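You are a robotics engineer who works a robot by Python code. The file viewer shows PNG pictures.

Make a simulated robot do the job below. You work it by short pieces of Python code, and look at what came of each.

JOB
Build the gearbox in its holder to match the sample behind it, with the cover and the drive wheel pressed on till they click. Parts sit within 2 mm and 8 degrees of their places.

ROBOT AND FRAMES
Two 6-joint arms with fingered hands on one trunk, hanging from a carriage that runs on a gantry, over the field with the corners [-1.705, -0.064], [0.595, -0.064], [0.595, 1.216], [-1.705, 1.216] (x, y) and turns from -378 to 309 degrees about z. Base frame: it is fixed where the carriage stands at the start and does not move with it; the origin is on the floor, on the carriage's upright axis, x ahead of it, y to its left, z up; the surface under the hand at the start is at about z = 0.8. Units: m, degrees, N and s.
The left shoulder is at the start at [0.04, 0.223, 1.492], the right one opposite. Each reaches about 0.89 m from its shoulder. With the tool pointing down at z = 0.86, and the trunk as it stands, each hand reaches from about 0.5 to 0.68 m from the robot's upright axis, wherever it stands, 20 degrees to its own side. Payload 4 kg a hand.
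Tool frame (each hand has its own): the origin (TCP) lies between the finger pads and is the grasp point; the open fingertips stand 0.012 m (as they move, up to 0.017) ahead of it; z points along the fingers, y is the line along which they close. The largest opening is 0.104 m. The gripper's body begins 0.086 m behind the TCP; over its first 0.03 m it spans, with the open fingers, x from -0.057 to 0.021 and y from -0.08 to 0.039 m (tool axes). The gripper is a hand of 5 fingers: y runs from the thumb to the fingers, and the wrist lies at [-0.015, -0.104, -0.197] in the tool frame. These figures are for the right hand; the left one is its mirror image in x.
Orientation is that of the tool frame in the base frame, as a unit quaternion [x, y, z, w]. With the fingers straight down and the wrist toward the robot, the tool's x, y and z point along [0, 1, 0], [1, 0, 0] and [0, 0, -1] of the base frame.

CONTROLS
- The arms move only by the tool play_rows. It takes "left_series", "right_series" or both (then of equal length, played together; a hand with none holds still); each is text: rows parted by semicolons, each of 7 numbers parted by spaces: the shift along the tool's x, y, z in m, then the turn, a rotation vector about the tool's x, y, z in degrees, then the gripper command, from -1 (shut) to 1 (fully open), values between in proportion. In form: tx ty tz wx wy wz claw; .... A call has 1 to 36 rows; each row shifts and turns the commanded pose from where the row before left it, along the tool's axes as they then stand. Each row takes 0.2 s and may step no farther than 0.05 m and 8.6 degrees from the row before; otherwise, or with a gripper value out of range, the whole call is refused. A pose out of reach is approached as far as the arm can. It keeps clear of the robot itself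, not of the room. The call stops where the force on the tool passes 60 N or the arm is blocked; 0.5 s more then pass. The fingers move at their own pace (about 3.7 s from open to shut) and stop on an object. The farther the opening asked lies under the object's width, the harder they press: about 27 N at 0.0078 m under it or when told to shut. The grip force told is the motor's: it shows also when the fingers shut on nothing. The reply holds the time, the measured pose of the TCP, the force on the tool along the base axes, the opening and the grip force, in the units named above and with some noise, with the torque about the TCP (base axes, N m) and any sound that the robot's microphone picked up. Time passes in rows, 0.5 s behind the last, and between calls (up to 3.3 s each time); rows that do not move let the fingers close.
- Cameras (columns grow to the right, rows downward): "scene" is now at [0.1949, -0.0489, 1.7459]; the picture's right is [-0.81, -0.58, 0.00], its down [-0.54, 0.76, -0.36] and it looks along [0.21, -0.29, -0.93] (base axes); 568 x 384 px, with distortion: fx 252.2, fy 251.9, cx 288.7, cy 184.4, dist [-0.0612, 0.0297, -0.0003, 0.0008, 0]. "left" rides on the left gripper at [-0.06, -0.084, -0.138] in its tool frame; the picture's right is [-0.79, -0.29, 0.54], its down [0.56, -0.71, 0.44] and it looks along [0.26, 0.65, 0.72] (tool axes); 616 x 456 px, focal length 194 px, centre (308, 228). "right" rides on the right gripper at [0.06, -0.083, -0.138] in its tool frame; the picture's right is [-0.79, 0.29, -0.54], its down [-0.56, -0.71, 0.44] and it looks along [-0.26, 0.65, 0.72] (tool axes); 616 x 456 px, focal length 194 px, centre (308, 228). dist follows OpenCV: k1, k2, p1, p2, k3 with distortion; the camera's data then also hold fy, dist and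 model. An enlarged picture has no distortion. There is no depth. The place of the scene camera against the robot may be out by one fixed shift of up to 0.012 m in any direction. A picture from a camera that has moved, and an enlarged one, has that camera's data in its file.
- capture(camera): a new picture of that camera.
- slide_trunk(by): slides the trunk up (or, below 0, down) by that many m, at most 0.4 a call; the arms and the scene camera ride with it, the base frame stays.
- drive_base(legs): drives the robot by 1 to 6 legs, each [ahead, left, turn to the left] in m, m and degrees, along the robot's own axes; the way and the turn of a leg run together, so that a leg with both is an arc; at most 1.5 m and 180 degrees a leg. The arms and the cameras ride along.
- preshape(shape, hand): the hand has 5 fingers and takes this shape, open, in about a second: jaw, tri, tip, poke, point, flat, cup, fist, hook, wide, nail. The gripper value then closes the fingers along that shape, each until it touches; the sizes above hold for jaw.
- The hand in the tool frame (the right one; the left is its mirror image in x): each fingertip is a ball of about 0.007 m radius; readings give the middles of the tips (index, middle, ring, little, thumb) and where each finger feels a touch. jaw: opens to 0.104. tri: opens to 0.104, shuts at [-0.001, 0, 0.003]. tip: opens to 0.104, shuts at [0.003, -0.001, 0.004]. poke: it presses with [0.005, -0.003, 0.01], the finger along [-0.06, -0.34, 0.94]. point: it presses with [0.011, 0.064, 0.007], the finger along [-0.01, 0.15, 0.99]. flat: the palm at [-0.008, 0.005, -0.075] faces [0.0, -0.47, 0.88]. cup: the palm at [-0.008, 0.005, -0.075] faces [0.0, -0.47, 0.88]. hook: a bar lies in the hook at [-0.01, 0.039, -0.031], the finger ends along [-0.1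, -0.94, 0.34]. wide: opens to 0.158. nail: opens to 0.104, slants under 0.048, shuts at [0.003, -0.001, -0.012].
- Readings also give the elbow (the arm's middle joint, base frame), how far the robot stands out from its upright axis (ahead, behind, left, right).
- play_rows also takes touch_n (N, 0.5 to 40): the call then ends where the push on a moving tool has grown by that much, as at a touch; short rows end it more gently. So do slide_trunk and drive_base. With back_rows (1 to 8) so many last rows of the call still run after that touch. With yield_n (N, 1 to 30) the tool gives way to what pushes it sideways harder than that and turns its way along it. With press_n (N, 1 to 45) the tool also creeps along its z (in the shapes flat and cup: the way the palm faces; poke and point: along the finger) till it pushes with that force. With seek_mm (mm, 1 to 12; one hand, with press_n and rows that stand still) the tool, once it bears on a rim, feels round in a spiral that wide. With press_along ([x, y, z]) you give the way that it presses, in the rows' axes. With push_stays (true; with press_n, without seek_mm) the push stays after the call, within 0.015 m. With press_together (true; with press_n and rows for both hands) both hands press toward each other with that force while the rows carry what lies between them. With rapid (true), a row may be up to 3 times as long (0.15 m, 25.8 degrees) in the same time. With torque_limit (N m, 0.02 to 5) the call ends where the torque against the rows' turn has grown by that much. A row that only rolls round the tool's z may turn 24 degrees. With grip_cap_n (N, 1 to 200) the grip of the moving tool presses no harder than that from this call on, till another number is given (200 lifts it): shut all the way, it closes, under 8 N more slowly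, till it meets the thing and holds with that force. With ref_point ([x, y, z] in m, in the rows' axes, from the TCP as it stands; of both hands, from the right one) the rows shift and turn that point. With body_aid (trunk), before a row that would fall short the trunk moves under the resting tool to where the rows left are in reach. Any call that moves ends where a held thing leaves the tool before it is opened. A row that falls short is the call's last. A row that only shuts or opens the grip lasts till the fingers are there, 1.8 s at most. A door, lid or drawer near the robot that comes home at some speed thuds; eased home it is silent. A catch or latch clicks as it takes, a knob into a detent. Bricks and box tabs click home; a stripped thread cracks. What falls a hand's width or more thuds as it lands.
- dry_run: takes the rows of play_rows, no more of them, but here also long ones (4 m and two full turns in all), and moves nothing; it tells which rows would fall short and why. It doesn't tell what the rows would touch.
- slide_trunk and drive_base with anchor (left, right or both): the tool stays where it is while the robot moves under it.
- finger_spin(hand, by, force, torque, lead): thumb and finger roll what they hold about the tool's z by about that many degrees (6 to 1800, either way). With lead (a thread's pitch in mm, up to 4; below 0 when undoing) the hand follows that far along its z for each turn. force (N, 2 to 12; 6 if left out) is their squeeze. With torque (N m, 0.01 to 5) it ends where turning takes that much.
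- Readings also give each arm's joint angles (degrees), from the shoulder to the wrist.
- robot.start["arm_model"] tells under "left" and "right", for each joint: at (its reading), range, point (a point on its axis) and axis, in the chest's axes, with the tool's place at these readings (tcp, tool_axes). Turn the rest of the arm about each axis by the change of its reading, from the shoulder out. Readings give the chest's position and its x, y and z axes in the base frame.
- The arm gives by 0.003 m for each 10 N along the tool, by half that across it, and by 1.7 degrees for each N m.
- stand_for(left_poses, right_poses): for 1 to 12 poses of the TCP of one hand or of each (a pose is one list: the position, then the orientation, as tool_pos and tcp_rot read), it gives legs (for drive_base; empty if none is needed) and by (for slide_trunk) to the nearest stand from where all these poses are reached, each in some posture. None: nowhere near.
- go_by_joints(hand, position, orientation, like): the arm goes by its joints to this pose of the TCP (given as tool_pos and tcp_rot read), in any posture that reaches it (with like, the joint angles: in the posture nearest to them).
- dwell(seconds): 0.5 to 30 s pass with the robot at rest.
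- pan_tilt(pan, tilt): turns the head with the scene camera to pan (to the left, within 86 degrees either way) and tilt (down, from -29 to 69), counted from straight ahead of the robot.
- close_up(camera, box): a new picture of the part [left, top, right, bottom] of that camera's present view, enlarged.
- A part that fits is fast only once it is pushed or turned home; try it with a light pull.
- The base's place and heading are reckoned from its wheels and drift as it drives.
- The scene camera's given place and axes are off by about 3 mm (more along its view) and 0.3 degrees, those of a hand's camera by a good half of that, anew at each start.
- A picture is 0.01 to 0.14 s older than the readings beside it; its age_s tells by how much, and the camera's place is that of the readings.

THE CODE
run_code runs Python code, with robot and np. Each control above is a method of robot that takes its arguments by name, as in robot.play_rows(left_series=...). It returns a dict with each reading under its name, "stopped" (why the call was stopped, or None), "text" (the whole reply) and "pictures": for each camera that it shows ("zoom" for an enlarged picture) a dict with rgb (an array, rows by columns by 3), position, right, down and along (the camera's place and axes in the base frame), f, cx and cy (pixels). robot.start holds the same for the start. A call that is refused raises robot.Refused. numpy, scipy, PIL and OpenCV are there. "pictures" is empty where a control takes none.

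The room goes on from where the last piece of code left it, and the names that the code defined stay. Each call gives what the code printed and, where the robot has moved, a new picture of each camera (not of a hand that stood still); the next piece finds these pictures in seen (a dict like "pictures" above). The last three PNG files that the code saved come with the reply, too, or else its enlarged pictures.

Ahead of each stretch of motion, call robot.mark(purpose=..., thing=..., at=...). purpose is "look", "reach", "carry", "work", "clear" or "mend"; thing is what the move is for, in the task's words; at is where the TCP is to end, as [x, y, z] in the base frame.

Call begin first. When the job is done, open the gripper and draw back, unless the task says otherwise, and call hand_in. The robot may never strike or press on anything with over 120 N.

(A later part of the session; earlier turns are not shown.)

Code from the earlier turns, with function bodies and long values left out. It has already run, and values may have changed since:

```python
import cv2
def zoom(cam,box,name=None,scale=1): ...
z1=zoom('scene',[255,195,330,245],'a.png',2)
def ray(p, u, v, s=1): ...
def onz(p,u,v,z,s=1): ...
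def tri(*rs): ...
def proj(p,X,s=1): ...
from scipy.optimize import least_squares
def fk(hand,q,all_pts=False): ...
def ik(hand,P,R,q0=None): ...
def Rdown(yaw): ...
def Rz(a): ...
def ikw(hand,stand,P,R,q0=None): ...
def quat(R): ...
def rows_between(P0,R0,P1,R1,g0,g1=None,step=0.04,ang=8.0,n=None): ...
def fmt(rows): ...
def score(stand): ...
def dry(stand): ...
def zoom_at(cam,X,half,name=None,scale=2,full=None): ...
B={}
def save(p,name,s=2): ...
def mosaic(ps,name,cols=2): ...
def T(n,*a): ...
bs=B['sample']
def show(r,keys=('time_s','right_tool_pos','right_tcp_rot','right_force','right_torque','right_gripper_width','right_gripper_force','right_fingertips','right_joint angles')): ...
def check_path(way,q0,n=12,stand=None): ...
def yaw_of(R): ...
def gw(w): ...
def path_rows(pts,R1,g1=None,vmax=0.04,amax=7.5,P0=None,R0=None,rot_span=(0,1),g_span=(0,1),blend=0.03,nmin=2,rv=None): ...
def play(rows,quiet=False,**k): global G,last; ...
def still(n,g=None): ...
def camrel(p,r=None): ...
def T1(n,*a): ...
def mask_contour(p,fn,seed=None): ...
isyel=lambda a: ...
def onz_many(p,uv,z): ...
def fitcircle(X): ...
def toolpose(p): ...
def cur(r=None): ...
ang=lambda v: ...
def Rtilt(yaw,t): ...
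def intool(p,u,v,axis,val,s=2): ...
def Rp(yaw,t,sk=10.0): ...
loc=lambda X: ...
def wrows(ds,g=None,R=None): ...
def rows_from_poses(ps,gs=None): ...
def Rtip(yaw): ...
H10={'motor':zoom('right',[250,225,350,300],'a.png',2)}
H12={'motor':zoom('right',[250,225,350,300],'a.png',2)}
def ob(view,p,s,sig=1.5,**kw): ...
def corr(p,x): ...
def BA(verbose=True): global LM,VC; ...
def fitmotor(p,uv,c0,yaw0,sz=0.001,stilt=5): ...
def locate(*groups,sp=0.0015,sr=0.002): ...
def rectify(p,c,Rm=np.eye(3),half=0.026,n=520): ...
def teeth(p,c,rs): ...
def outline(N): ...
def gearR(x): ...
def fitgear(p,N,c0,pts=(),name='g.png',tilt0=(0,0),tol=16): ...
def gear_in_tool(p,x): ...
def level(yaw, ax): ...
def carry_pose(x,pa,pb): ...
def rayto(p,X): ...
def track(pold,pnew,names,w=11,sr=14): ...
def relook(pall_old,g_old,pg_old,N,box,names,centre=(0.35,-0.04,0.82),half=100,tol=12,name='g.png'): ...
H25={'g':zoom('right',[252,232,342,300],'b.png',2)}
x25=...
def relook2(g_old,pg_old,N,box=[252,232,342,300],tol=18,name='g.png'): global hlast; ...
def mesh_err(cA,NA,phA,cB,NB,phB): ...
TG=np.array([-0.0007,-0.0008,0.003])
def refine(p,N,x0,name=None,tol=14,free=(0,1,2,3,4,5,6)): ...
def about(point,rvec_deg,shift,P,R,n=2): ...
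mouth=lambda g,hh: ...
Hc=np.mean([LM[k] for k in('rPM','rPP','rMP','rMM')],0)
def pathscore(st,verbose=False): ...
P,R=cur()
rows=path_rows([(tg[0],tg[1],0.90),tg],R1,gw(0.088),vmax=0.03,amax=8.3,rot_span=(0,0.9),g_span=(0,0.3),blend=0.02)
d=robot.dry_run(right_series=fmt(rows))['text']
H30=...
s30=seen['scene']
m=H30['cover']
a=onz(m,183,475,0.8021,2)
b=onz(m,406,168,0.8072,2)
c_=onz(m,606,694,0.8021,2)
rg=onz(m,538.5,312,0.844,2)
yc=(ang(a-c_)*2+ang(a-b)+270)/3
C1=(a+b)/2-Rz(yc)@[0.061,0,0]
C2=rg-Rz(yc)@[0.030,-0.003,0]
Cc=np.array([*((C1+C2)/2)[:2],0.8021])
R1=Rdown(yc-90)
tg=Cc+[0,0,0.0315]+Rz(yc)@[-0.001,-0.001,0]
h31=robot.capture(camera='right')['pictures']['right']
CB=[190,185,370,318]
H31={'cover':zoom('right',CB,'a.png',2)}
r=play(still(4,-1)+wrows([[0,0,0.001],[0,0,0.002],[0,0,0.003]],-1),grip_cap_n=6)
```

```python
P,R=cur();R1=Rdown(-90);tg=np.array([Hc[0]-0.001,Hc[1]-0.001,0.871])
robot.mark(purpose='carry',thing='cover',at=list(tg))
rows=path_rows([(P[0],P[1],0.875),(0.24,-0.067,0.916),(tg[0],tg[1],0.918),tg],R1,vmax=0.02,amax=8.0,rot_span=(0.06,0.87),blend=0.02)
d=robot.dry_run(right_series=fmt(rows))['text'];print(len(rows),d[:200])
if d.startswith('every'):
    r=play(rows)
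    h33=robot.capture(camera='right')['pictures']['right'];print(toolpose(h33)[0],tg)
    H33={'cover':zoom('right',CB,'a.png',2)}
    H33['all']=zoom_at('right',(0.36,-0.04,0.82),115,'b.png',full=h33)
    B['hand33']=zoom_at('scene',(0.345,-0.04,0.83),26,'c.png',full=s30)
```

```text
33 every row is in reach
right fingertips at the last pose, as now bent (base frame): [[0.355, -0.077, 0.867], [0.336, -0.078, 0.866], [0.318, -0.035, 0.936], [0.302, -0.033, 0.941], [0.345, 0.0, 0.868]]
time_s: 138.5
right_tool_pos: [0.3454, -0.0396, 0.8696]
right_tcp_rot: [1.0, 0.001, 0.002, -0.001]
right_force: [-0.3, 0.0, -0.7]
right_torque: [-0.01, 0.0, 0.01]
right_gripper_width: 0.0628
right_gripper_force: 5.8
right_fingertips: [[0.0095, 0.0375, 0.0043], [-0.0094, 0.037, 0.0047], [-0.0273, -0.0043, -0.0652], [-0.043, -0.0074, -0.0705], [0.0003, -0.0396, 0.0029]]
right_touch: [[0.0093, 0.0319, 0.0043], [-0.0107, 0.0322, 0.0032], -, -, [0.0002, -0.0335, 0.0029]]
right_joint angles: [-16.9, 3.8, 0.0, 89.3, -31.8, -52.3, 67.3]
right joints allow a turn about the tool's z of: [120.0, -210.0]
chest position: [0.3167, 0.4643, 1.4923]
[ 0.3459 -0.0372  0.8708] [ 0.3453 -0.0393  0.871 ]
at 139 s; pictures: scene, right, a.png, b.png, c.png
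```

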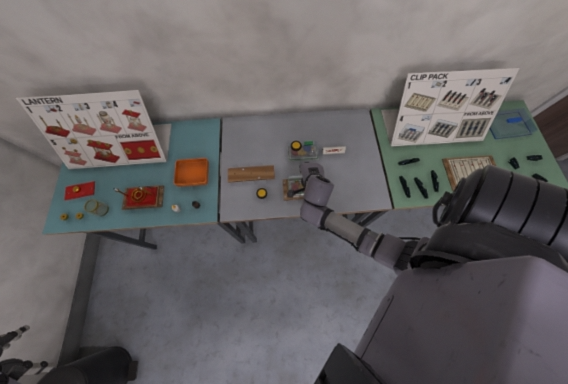

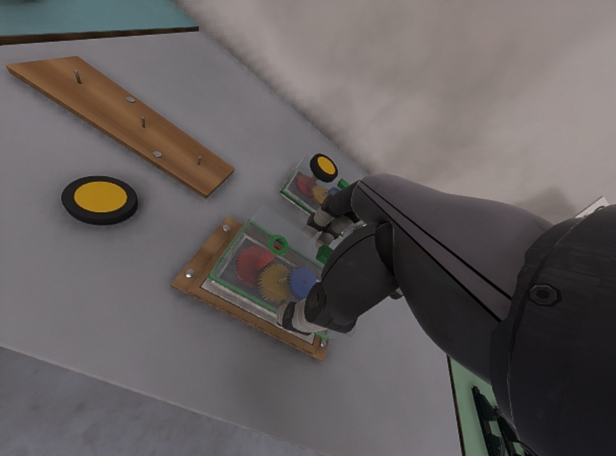

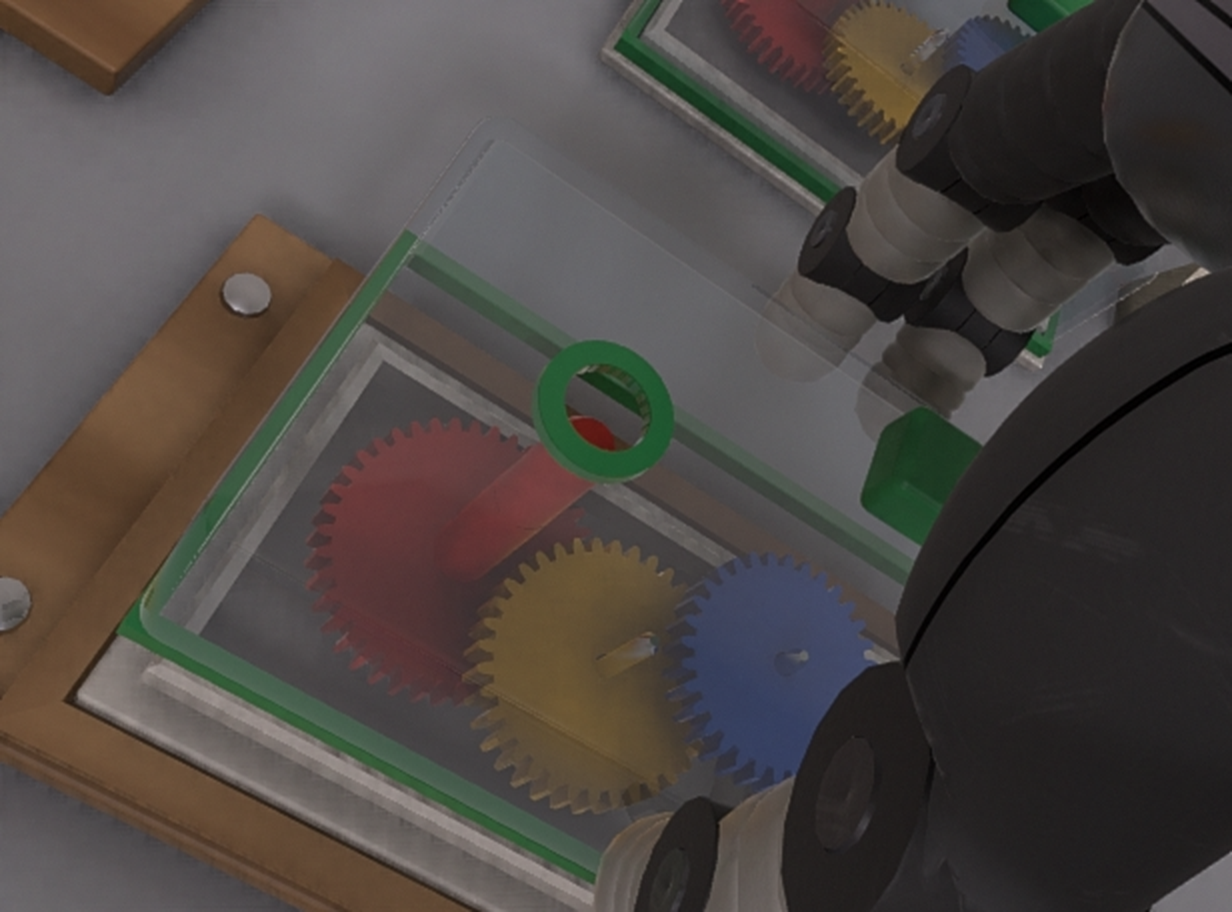

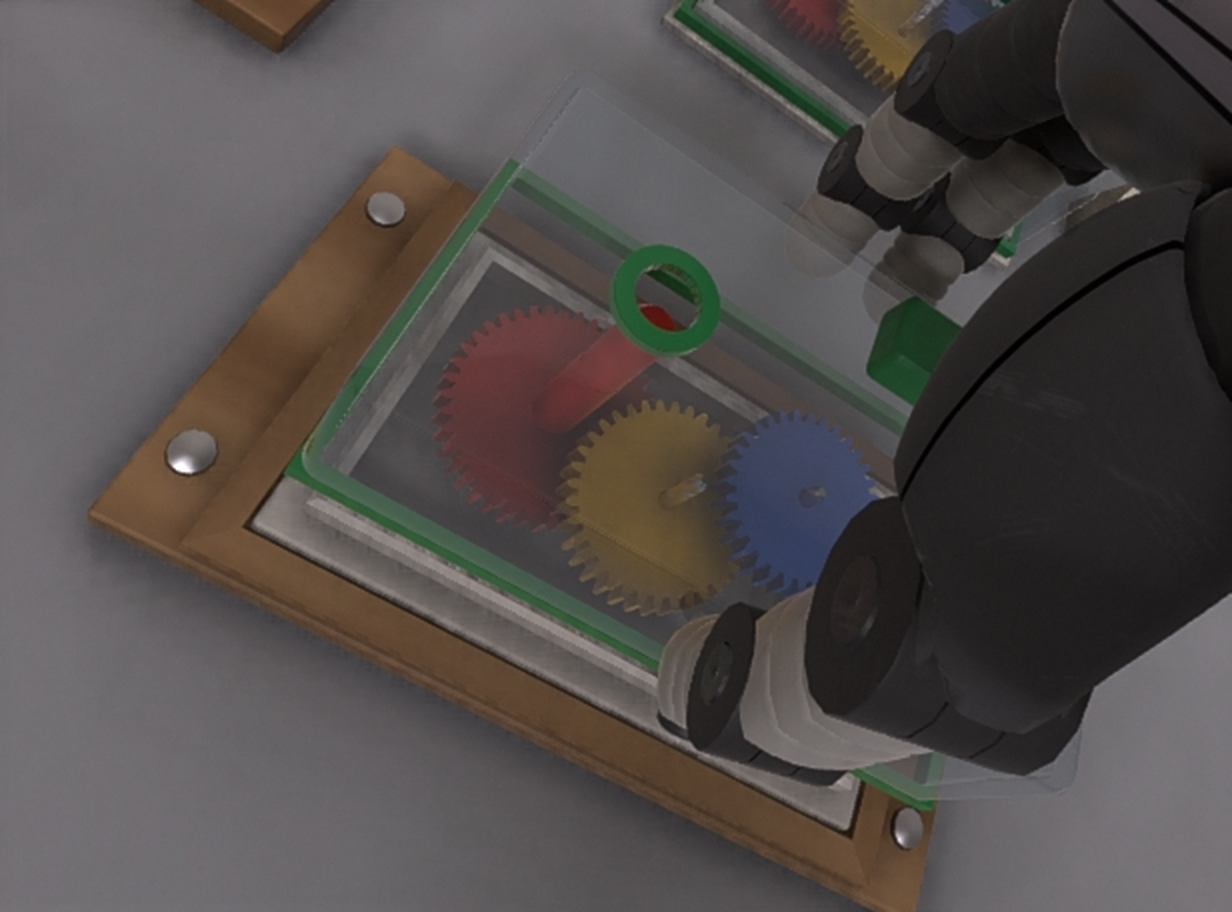

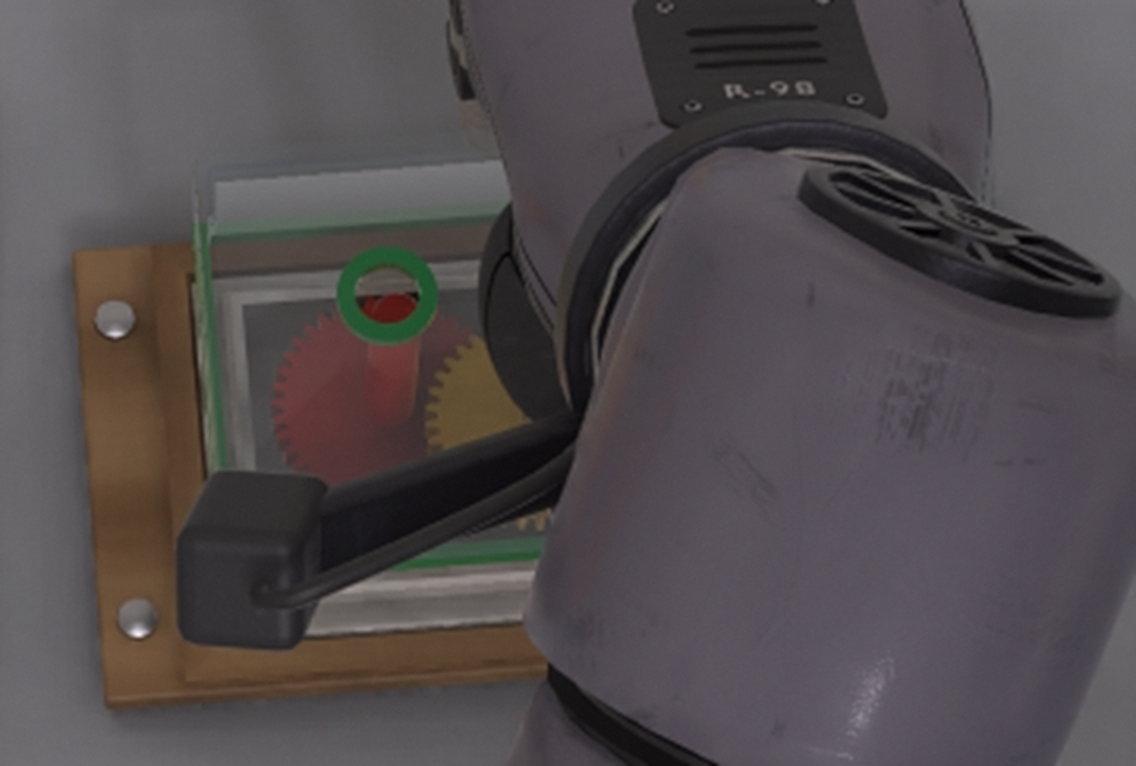

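```python
m=H33['all'];mc=H33['cover']
H33['board']=zoom_at('right',(0.52,-0.11,0.81),70,full=h33)
tkb=track(corr(H25['board'],x25),H33['board'],['bc3','bc4','bs1']);print(list(tkb))
x33=locate((m,dict(sc1=(386,207),sc2=(191,451),sc4=(908,828),plPP=(251,521),plMP=(851,832))),(mc,dict(rPM=(382,358),rPP=(199,636),py=(650,641),pb=(803,655),s_rPP=(663,31))),(H33['board'],tkb),sp=0.003,sr=0.003)
xs30=locate((B['holder30'],dict(sc1=(115,298),sc2=(137,596),sc3=(959,237),sc4=(1000,533),plPM=(193,258),plPP=(222,620),plMP=(919,568),plMM=(873,211),rPM=(243,283),rPP=(266,557),rMP=(871,513),rMM=(838,241),pb=(658,305),py=(539,366))),sp=0.004,sr=0.002)
CM=dict(PPb=(61,33,0),PPt=(61,33,5),PMt=(61,-33,5),MPb=(-61,33,0),MPt=(-61,33,5),MMt=(-61,-33,5),PMb=(61,-33,0),ring=(30,-3,41.8))
def fitcover(obs,x0,st=3):
    def f(x):
        Rm=gearR(x)
        return np.r_[np.concatenate([(proj(p,(Rm@np.array(CM[n])+x[:3])*1e-3,2)[0]-uv)/1.5 for p,d in obs for n,uv in d.items()]),x[3]/st,x[4]/st]
    s=least_squares(f,x0);print(s.x.round(2),s.fun.round(1));return s.x
print('on table');fitcover([(H31['cover'],dict(PPb=(111,628),PPt=(117,617),PMt=(407,224),ring=(607,402))),(H30['cover'],dict(PPb=(183,475),PMt=(406,168),ring=(538.5,312)))],[146,-91,802,0,0,161])
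xc=fitcover([(corr(mc,x33),dict(PPb=(117,633),PMt=(405,230),ring=(607,408))),(corr(m,x33),dict(MPb=(925,811),MPt=(937,809))),(corr(B['hand33'],xs30),dict(ring=(387,293)))],[346,-38,838,0,0,0])
print('ring',gearR(xc)@CM['ring']+xc[:3],'axle',LM['pr'],'centre',Hc)
print('axle top',onz(corr(B['holder30'],xs30),396,290,0.8697,2),'motor',onz(corr(B['holder30'],xs30),773,332,0.8466,2))
```

```text
['bc3', 'bc4', 'bs1']
corr [ 0.79 -1.1   0.86] [-0.04 -0.04  0.12] res [-0.6  0.1 -0.4 -0.1 -0.9 -0.4  0.5  0.9 -1.8 -1.3  1.9  0.8 -7.8 11.8  2.9 -1.6 -0.5 -0.8  0.2 -0.3 -0.2 -0.5 -0.2 -0.6  1.2  0.2]
corr [-0.91  0.03  0.85] [-0.    0.03  0.03] res [-0.5  0.2 -0.1  0.8 -0.6  0.6 -0.8  0.8 -0.2  0.1  0.4  0.2  0.8  0.1 -0.  -0.4  0.2 -0.7  0.6 -0.4  1.2 -0.5 -0.  -0.1 -0.8  0.3 -0.5  0.2]
on table
[145.66 -91.58 802.46   0.36  -0.88 160.34] [ 1.9  0.3  2.2  0.3  1.6  1.6  1.9  1.2 -5.  -1.2 -2.2 -2.  -3.2 -1.5  0.1 -0.3]
[347.94 -37.72 839.25  -0.95   1.03   0.19] [ 0.4  1.7  1.1  0.   0.5 -2.  -2.4 -0.6  0.9  0.5 -0.8  1.3 -0.3  0.3]
ring [378.6977 -39.9343 880.5468] axle [ 0.3763 -0.0412  0.849 ] centre [ 0.3463 -0.0383  0.8193]
axle top [ 0.3765 -0.0412  0.8697] motor [ 0.3097 -0.0375  0.8466]
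at 139 s; pictures: 475_zoom.png
```

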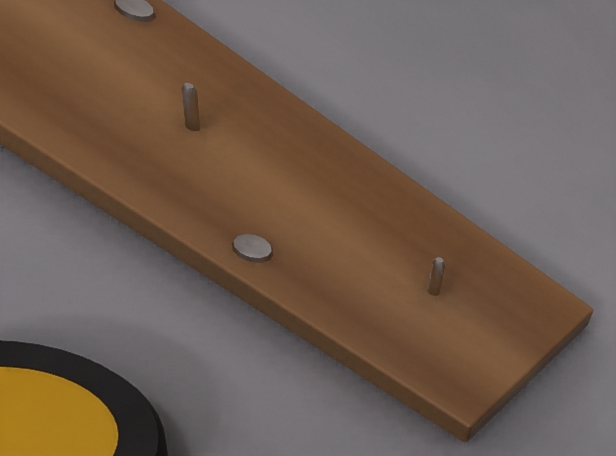

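```python
robot.mark(purpose='carry',thing='cover',at=[0.3445,-0.039,0.844])
r=play(wrows([[-0.0018,-0.0008,-0.002],[0,0,-0.003],[0,0,-0.002]]+[[0,0,-0.0015]]*3+[[0,0,-0.003],[0,0,-0.0025]]),touch_n=2.5)
REF=[(corr(m,x33),['sc1','sc2','sc4','plPP','plMP'],(0.36,-0.04,0.82),125),(corr(H33['board'],x33),['bc3','bc4','bs1'],(0.52,-0.11,0.81),70)]
def whereami():
    h=robot.capture(camera='right')['pictures']['right'];gs=[]
    for po,names,c,half in REF:
        pn=zoom_at('right',c,half,full=h);gs.append((pn,track(po,pn,names)))
    x=locate(*gs,sp=0.003);return h,x,gs
h34,x34,gs=whereami()
xc2=carry_pose(np.r_[xc,0],corr(h33,x33),corr(h34,x34));print(xc2)
save(gs[0][0],'b.png');H34={'cover':zoom('right',CB,'a.png',2)}
```

```text
time_s: 140.4
right_tool_pos: [0.3438, -0.0408, 0.8535]
right_tcp_rot: [1.0, 0.002, 0.001, 0.001]
right_force: [0.4, 0.6, 0.1]
right_torque: [0.02, 0.02, -0.05]
right_gripper_width: 0.0628
right_gripper_force: 6.7
right_fingertips: [[0.0095, 0.0375, 0.0043], [-0.0094, 0.037, 0.0047], [-0.0273, -0.0043, -0.0652], [-0.043, -0.0074, -0.0705], [0.0003, -0.0396, 0.0029]]
right_touch: [[0.0083, 0.0316, 0.0042], [-0.01, 0.0316, 0.0036], -, -, [0.0001, -0.0336, 0.0032]]
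right_joint angles: [-16.1, 4.0, 0.0, 85.3, -32.9, -49.5, 69.4]
right joints allow a turn about the tool's z of: [120.0, -210.0]
chest position: [0.3167, 0.4643, 1.4923]
corr [ 1.13 -1.62  1.  ] [-0.    0.    0.06] res [ 0.  -0.   0.1 -0.2  0.1 -0.2  0.3  0.1  0.1 -0.1  0.1  0.1 -0.4  0.1]
[346.528  -39.12   823.1341  -0.9355   0.9899   0.2093   0.    ]
at 140 s; pictures: scene, right, b.png, a.png
```

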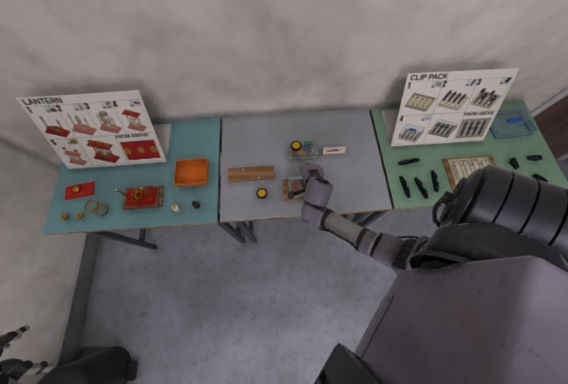

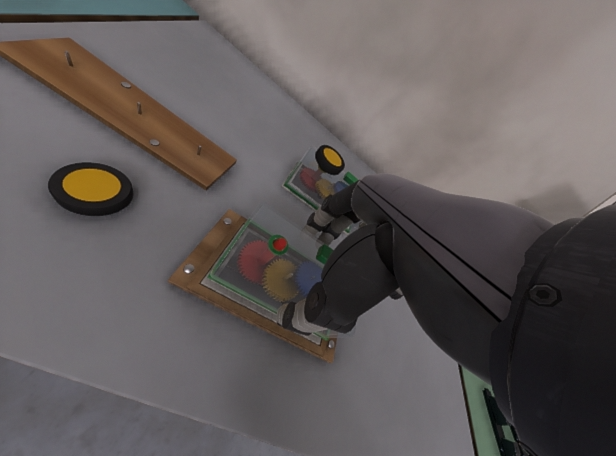

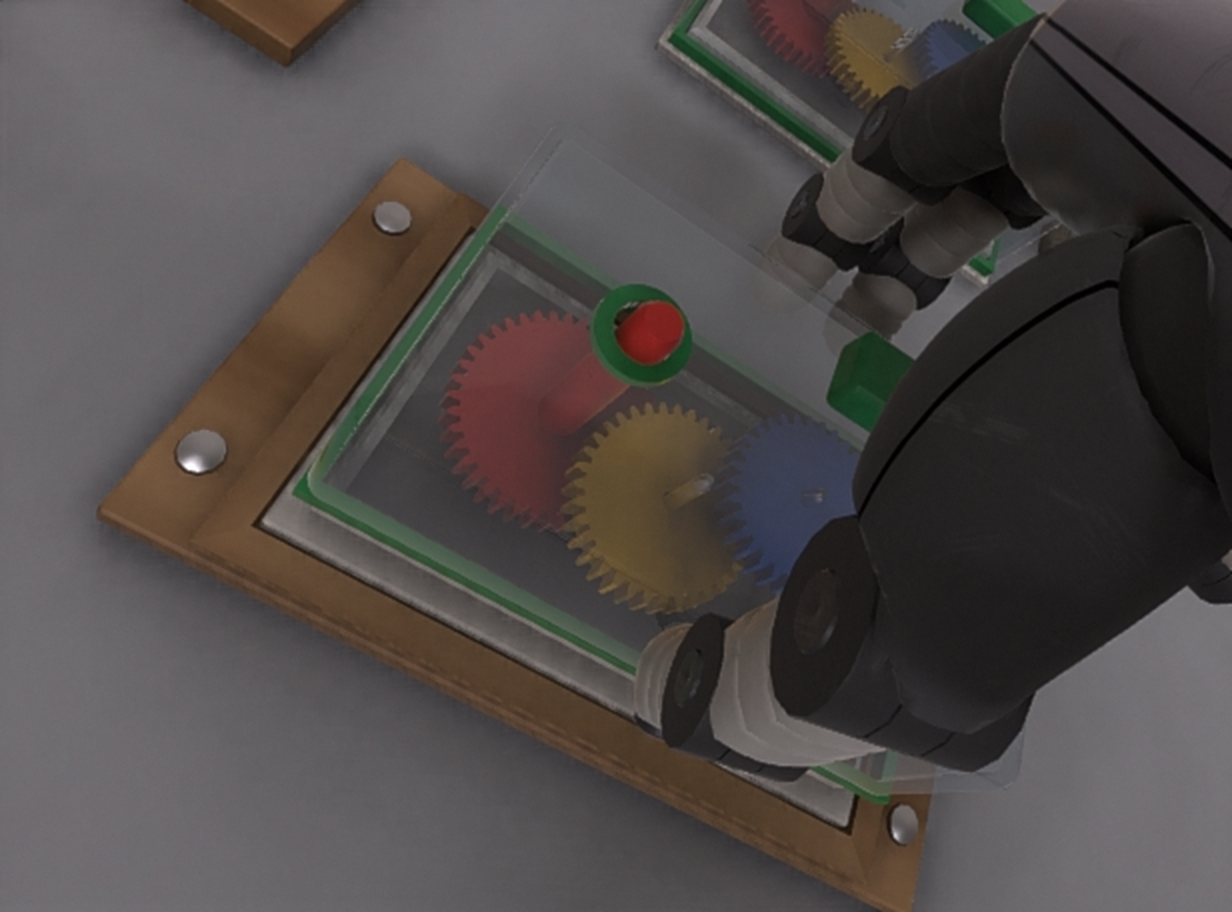

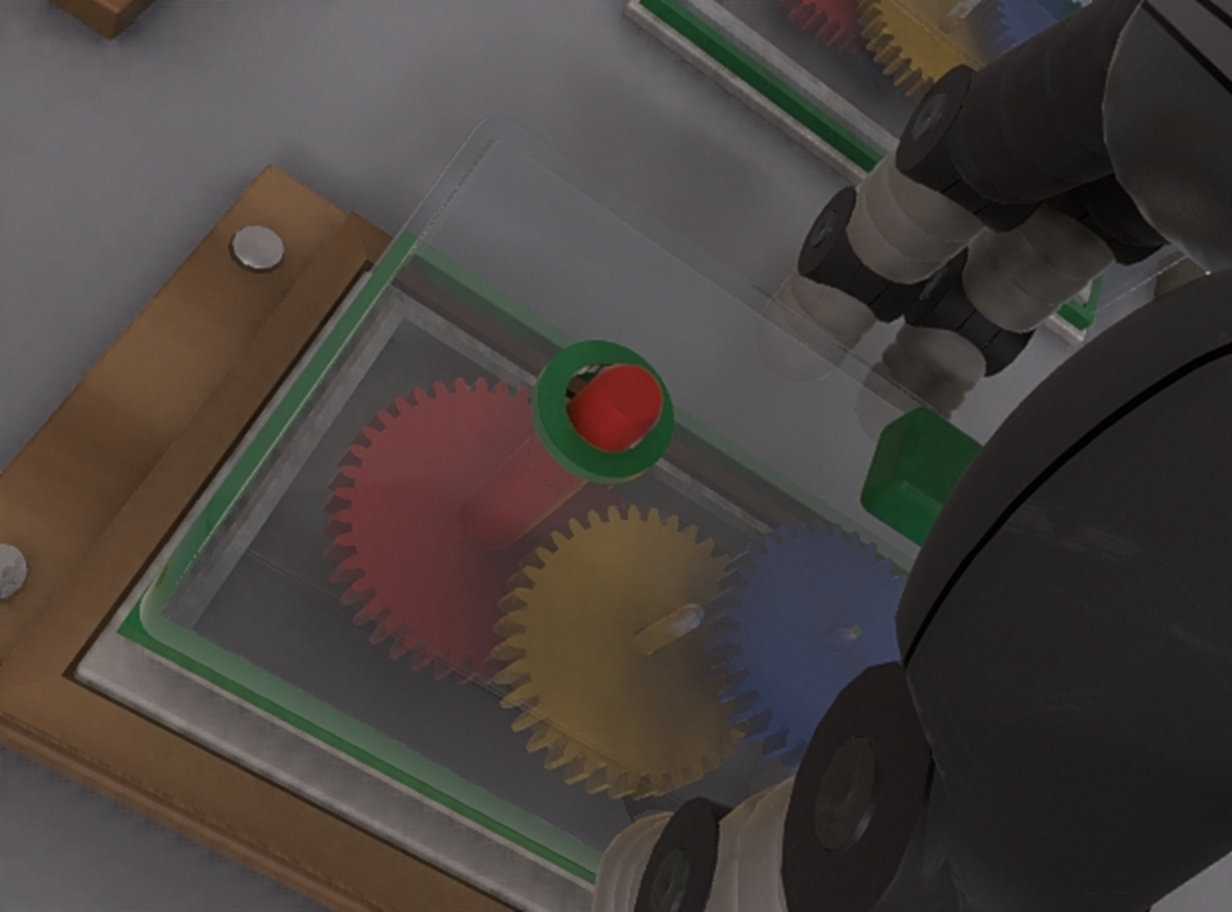

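```python
r=play(wrows([[-0.0003,0.0007,-0.0015]]+[[0,0,-0.001]]*10),touch_n=4)
h35,x35,gs=whereami()
print(carry_pose(np.r_[xc,0],corr(h33,x33),corr(h35,x35)))
save(gs[0][0],'b.png');H35={'cover':zoom('right',CB,'a.png',2),'all':gs[0][0]}
```

```text
time_s: 143.3
right_tool_pos: [0.3441, -0.0392, 0.8432]
right_tcp_rot: [1.0, 0.001, 0.002, -0.001]
right_force: [1.0, 0.8, -0.4]
right_torque: [0.05, -0.01, -0.03]
right_gripper_width: 0.0628
right_gripper_force: 6.2
right_fingertips: [[0.0095, 0.0375, 0.0043], [-0.0094, 0.037, 0.0047], [-0.0273, -0.0043, -0.0652], [-0.043, -0.0074, -0.0705], [0.0003, -0.0396, 0.0029]]
right_touch: [[0.0083, 0.032, 0.0038], [-0.0098, 0.0321, 0.0045], -, -, [0.0001, -0.0349, 0.0033]]
right_joint angles: [-15.5, 3.9, 0.0, 82.7, -33.9, -47.8, 70.9]
right joints allow a turn about the tool's z of: [120.0, -210.0]
chest position: [0.3166, 0.4643, 1.4923]
heard: snap
stopped in row 11 (right hand): the force on the tool changed by as much as was asked; the commanded pose now lies on the row's line, as far along as the tool got
corr [ 1.78 -0.97  0.91] [-0.01 -0.01  0.02] res [ 0.1  0.   0.2 -0.1 -0.   0.   0.1  0.2  0.  -0.1 -0.3 -0.1  0.   0. ]
[346.0552 -38.0128 812.5459  -0.8936   1.0466   0.1759   0.    ]
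at 143 s; pictures: scene, right, b.png, a.png
```

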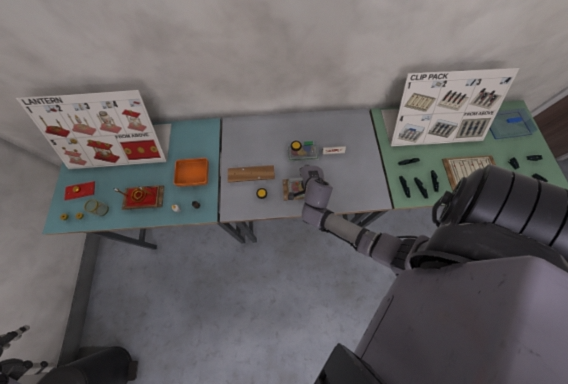

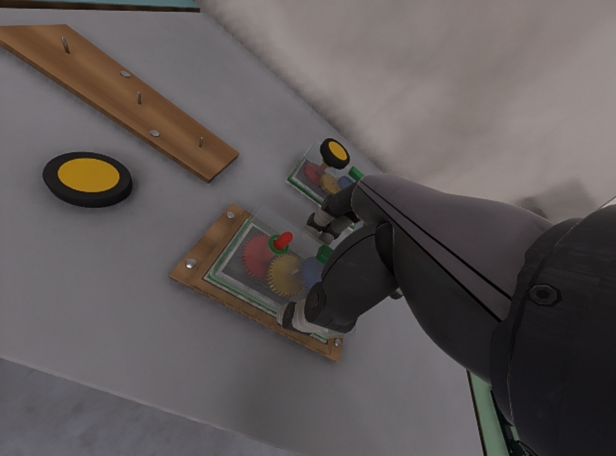

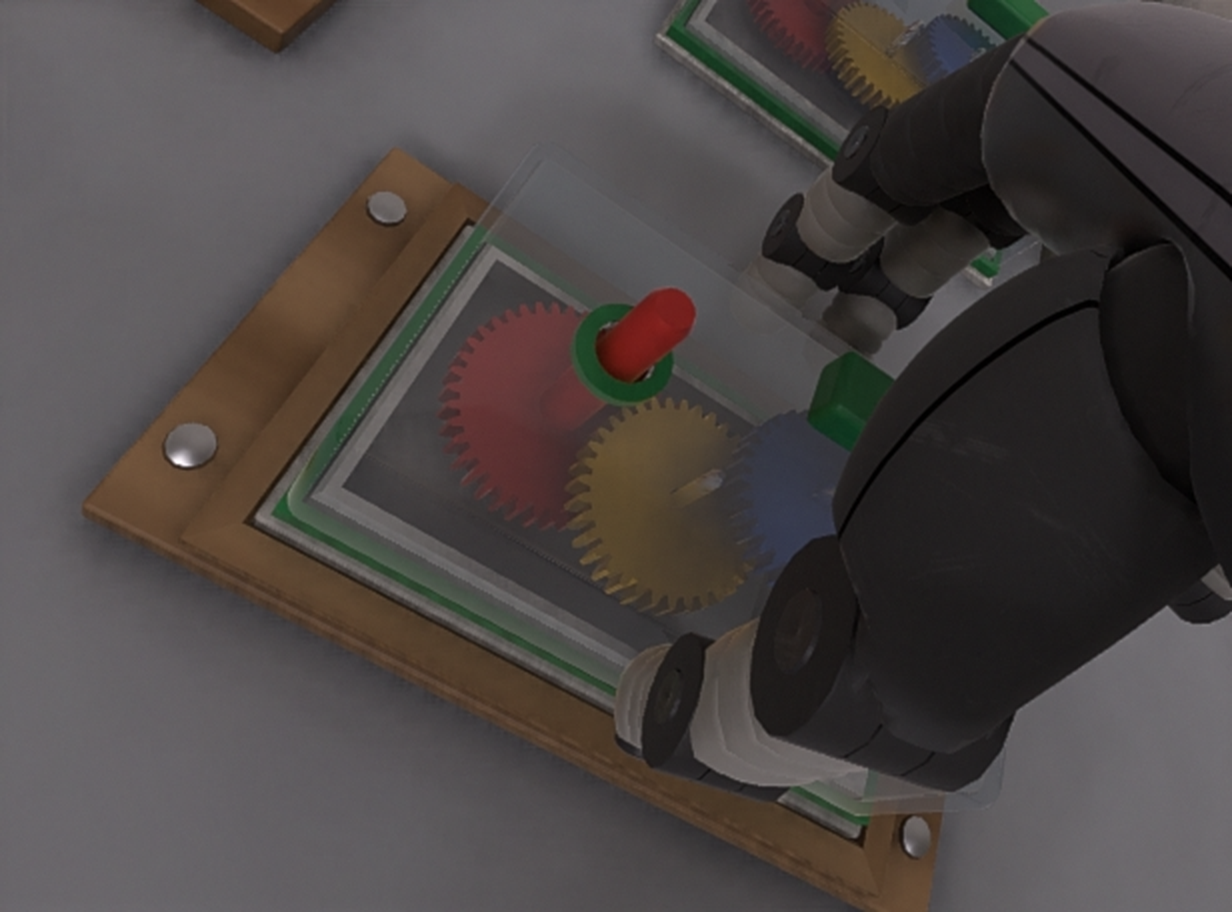

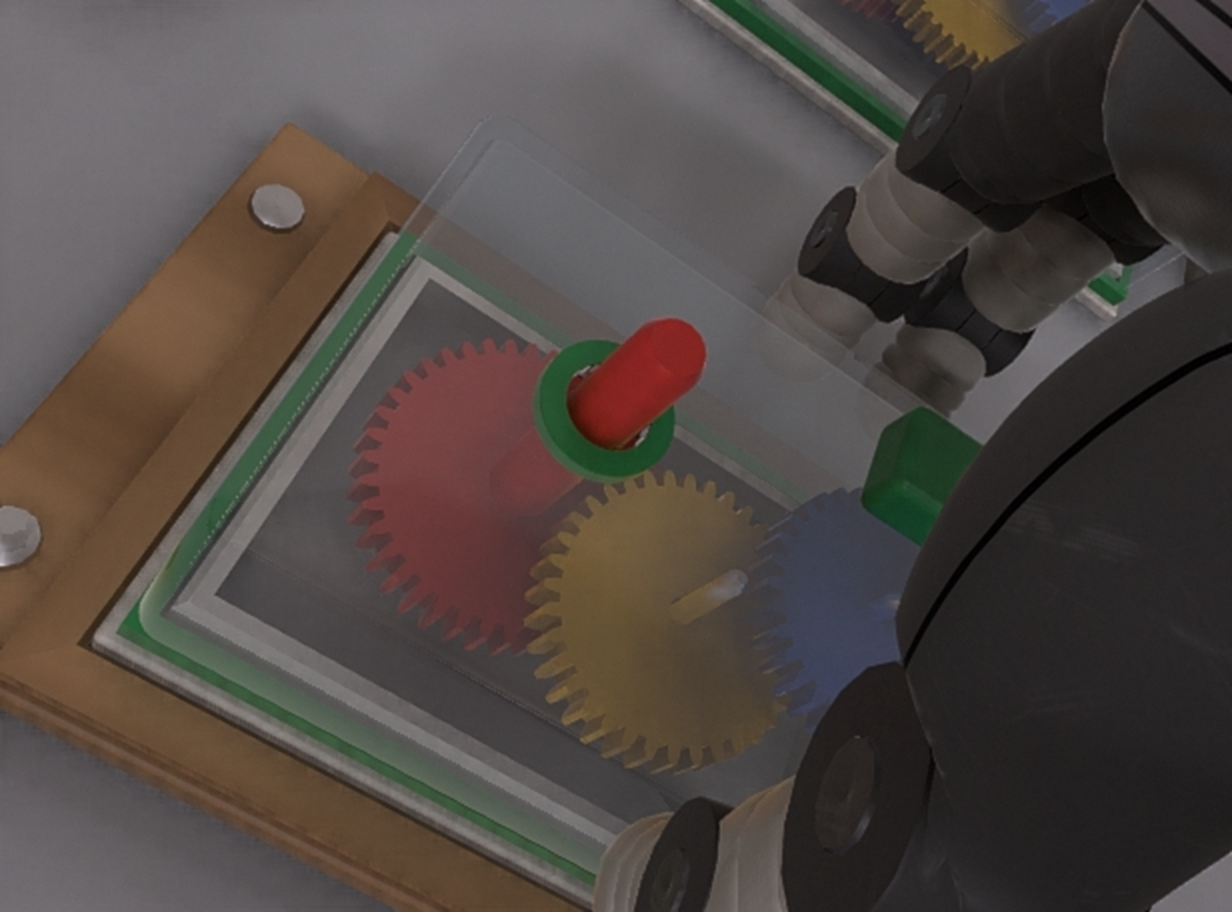

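```python
robot.mark(purpose='work',thing='cover',at=[0.3445,-0.039,0.843])
r=play(wrows([[0,0,-0.0007]]*3+[[0,0,0]]*2),touch_n=9)
r=play(wrows([[0,0,0.001]]*2+[[0,0,0.0005]]*3+[[0,0,0]]*3))
h36,x36,gs=whereami()
H36={'cover':zoom('right',CB,'a.png',2),'all':gs[0][0]};save(gs[0][0],'b.png')
print(toolpose(corr(h36,x36))[0]-toolpose(corr(h35,x35))[0])
```

```text
time_s: 144.5
right_tool_pos: [0.3442, -0.0393, 0.8428]
right_tcp_rot: [1.0, 0.001, 0.002, -0.001]
right_force: [-0.3, 0.1, 2.0]
right_mean force: [-0.33, 1.2, 2.75]
right_torque: [0.07, -0.02, 0.04]
right_gripper_width: 0.0628
right_gripper_force: 6.0
right_fingertips: [[0.0095, 0.0375, 0.0043], [-0.0094, 0.037, 0.0047], [-0.0273, -0.0043, -0.0652], [-0.043, -0.0074, -0.0705], [0.0003, -0.0396, 0.0029]]
right_touch: [[0.009, 0.0318, 0.0034], [-0.0103, 0.0315, 0.0038], -, -, [-0.0001, -0.0348, 0.003]]
right_joint angles: [-15.5, 3.9, 0.0, 82.5, -34.0, -47.6, 71.0]
right joints allow a turn about the tool's z of: [120.0, -210.0]
chest position: [0.3166, 0.4643, 1.4924]
time_s: 146.2
right_tool_pos: [0.3429, -0.0397, 0.8439]
right_tcp_rot: [1.0, 0.001, 0.002, 0.0]
right_force: [1.2, 0.2, -1.3]
right_mean force: [-0.13, -0.09, -1.09]
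right_torque: [-0.01, 0.0, 0.0]
right_gripper_width: 0.0631
right_gripper_force: 5.6
right_fingertips: [[0.0095, 0.0375, 0.0043], [-0.0094, 0.037, 0.0047], [-0.0273, -0.0043, -0.0652], [-0.043, -0.0074, -0.0705], [0.0003, -0.0396, 0.0029]]
right_touch: [[0.0091, 0.0321, 0.0039], [-0.0096, 0.0313, 0.0042], -, -, [0.0001, -0.034, 0.0029]]
right_joint angles: [-15.6, 3.9, 0.0, 82.8, -34.0, -47.8, 70.9]
right joints allow a turn about the tool's z of: [120.0, -210.0]
chest position: [0.3166, 0.4643, 1.4923]
corr [ 1.67 -0.79  1.02] [-0.01 -0.02  0.02] res [ 0.1  0.   0.1 -0.2 -0.  -0.1  0.   0.2 -0.1 -0.   0.   0.1 -0.2 -0.1]
[-0.0001  0.0001  0.0007]
at 146 s; pictures: scene, a.png, b.png
```

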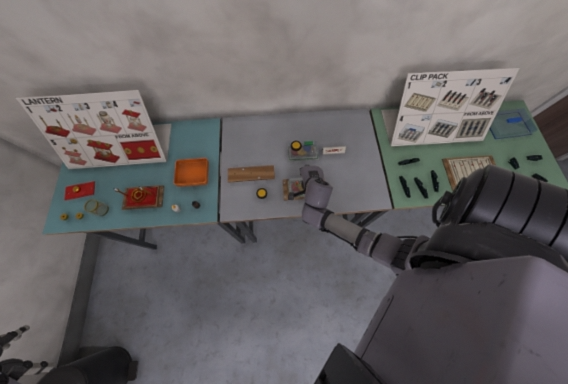

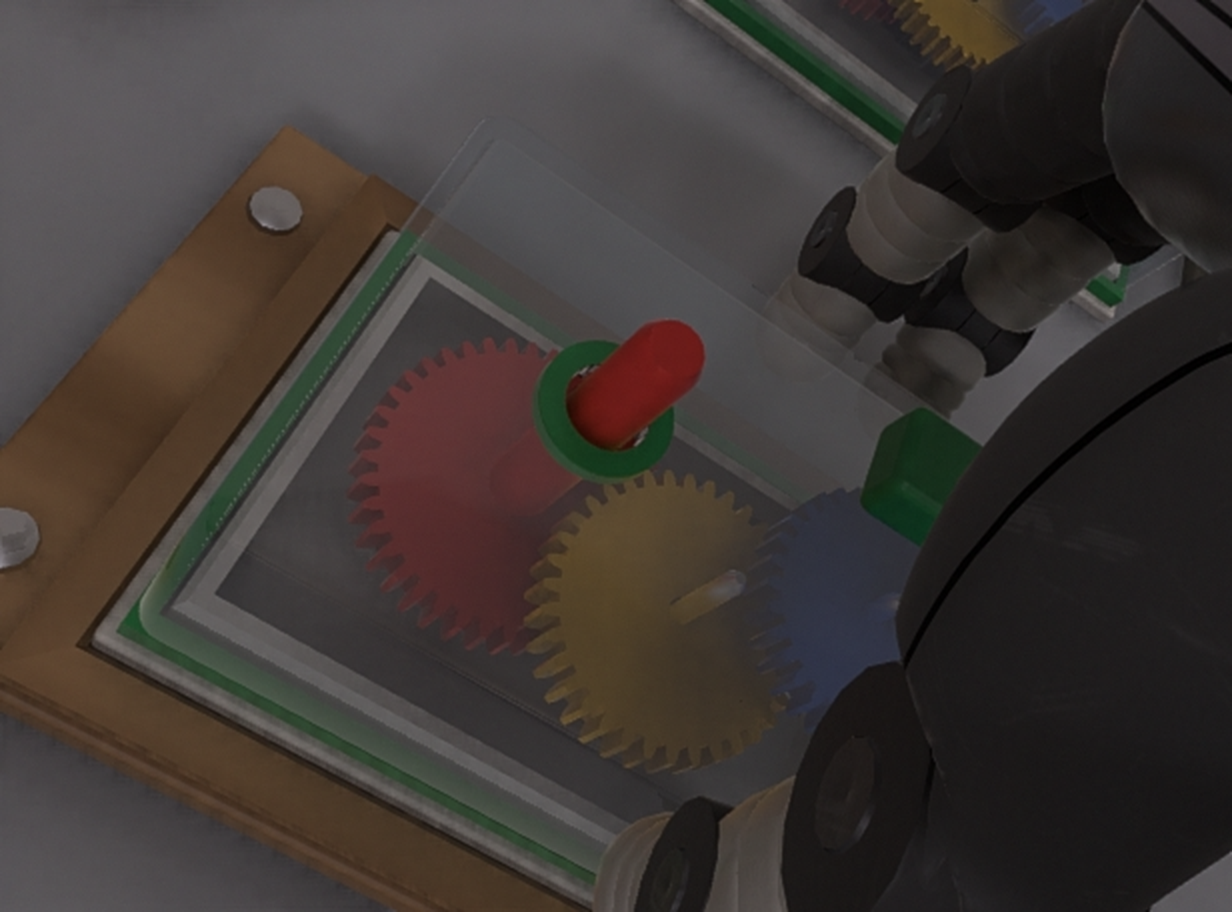

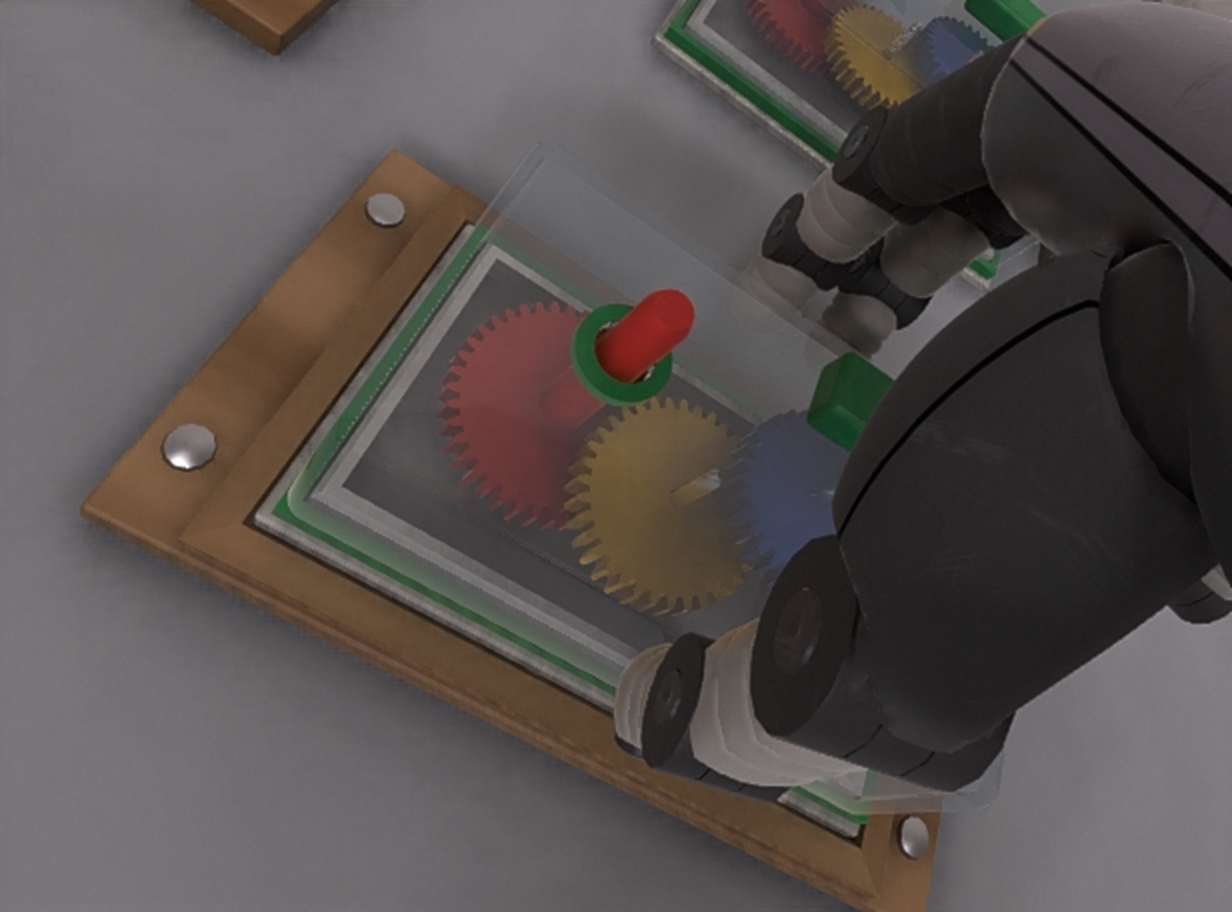

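```python
def shift(pa,pb,box):
    l,t,r_,b=[v//2 for v in box];g=lambda p:cv2.cvtColor(p['rgb'],cv2.COLOR_RGB2GRAY).astype(np.float32)[t:b,l:r_]
    return cv2.findTransformECC(g(pa),g(pb),np.eye(2,3,dtype=np.float32),cv2.MOTION_TRANSLATION)[1][:,2].round(2)
for n,bx in dict(holder_screw=(230,160,330,250),holder_corner=(0,490,70,590),rim_corner=(185,560,280,650),rim_corner2=(400,255,480,320),yellow=(520,560,760,780),ring=(525,400,575,480),block=(850,400,930,540)).items():print(n,shift(H35['cover'],H36['cover'],bx))
```

```text
holder_screw [-0.95  1.13]
holder_corner [-0.72  0.7 ]
rim_corner [-0.01 -0.46]
rim_corner2 [ 0.24 -0.57]
yellow [-0.54 -0.12]
ring [0.84 1.7 ]
block [-0.19  0.33]
at 146 s; pictures: none, as the robot has not moved
```

```python
def hub(p,z,seed=None):
    return fitcircle(onz_many(p,mask_contour(p,isyel,seed),z))
def hubtri(ps,z0,X0):
    rs=[rayto(p,np.r_[hub(p,z0,tuple(map(float,proj(p,np.r_[X0,z0])[0])))[0],z0]) for p in ps];X,res=tri(*rs)
    print(X,np.array(res)*1e3,[round(hub(p,X[2],tuple(map(float,proj(p,X)[0])))[1]*1e3,2) for p in ps]);return X
pw=corr(zoom_at('right',(0.517,-0.027,0.814),60,full=h36),x36);psw=corr(zoom_at('right',(0.366,-0.2007,0.868),30,full=h36),x36)
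Wc=hubtri([pw,corr(B['wheel30'],xs30),corr(H10['wheel'],VC['h10'])][:2],0.814,(0.517,-0.027))
Ws=hubtri([psw,corr(z1,VC['S0']),corr(bs,VC['S1']),corr(H12['sample'],VC['h12'])],0.868,(0.366,-0.2007))
Wgoal=Ws-LM['s_rPP']+LM['rPP'];print('wheel goal',Wgoal)
P,R=cur()
robot.mark(purpose='clear',thing='cover',at=[P[0],P[1],0.885])
r=play(wrows([[0,0,-0.0012]])+still(2,gw(0.08))+wrows([[0,0,0.006],[0,0,0.014],[0,0,0.02]],gw(0.08)),quiet=True)
P,R=cur();R1=Rdown(-45);tg=Wc+[0,0,0.022]-R1@TG
robot.mark(purpose='reach',thing='drive wheel',at=list(tg))
r=play(path_rows([(P[0]+0.005,P[1],0.90),(0.47,-0.03,0.90),(tg[0],tg[1],0.87),tg],R1,gw(0.058),vmax=0.03,blend=0.02,rot_span=(0.1,0.85),g_span=(0.3,0.6)))
h37=robot.capture(camera='right')['pictures']['right'];print(toolpose(h37)[0],tg)
H37={'all':zoom_at('right',(0.50,-0.055,0.81),125,'a.png',full=h37)}
```

```text
[ 0.5154 -0.0286  0.8137] [0.1592 0.1592] [np.float64(14.86), np.float64(14.88)]
[ 0.3666 -0.2006  0.8674] [0.4242 0.184  0.2269 0.2071] [np.float64(14.6), np.float64(14.94), np.float64(14.8), np.float64(14.62)]
wheel goal [ 0.3763 -0.041   0.8734]
time_s: 151.3
right_tool_pos: [0.5151, -0.0291, 0.8363]
right_tcp_rot: [0.924, 0.383, -0.001, -0.002]
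right_force: [-1.0, 0.0, -0.6]
right_torque: [0.01, -0.01, 0.0]
right_gripper_width: 0.0573
right_gripper_force: 0.1
right_fingertips: [[0.0089, 0.0363, 0.0036], [-0.01, 0.0358, 0.0041], [-0.0262, -0.0074, -0.0548], [-0.0426, -0.0088, -0.0625], [-0.0003, -0.0366, 0.003]]
right_joint angles: [0.9, -3.3, 0.0, 71.8, -9.7, -36.4, 10.0]
right joints allow a turn about the tool's z of: [110.0, -100.0]
chest position: [0.3167, 0.4643, 1.4923]
[ 0.5155 -0.0264  0.8363] [ 0.5165 -0.0286  0.8387]
at 151 s; pictures: scene, right, a.png
```

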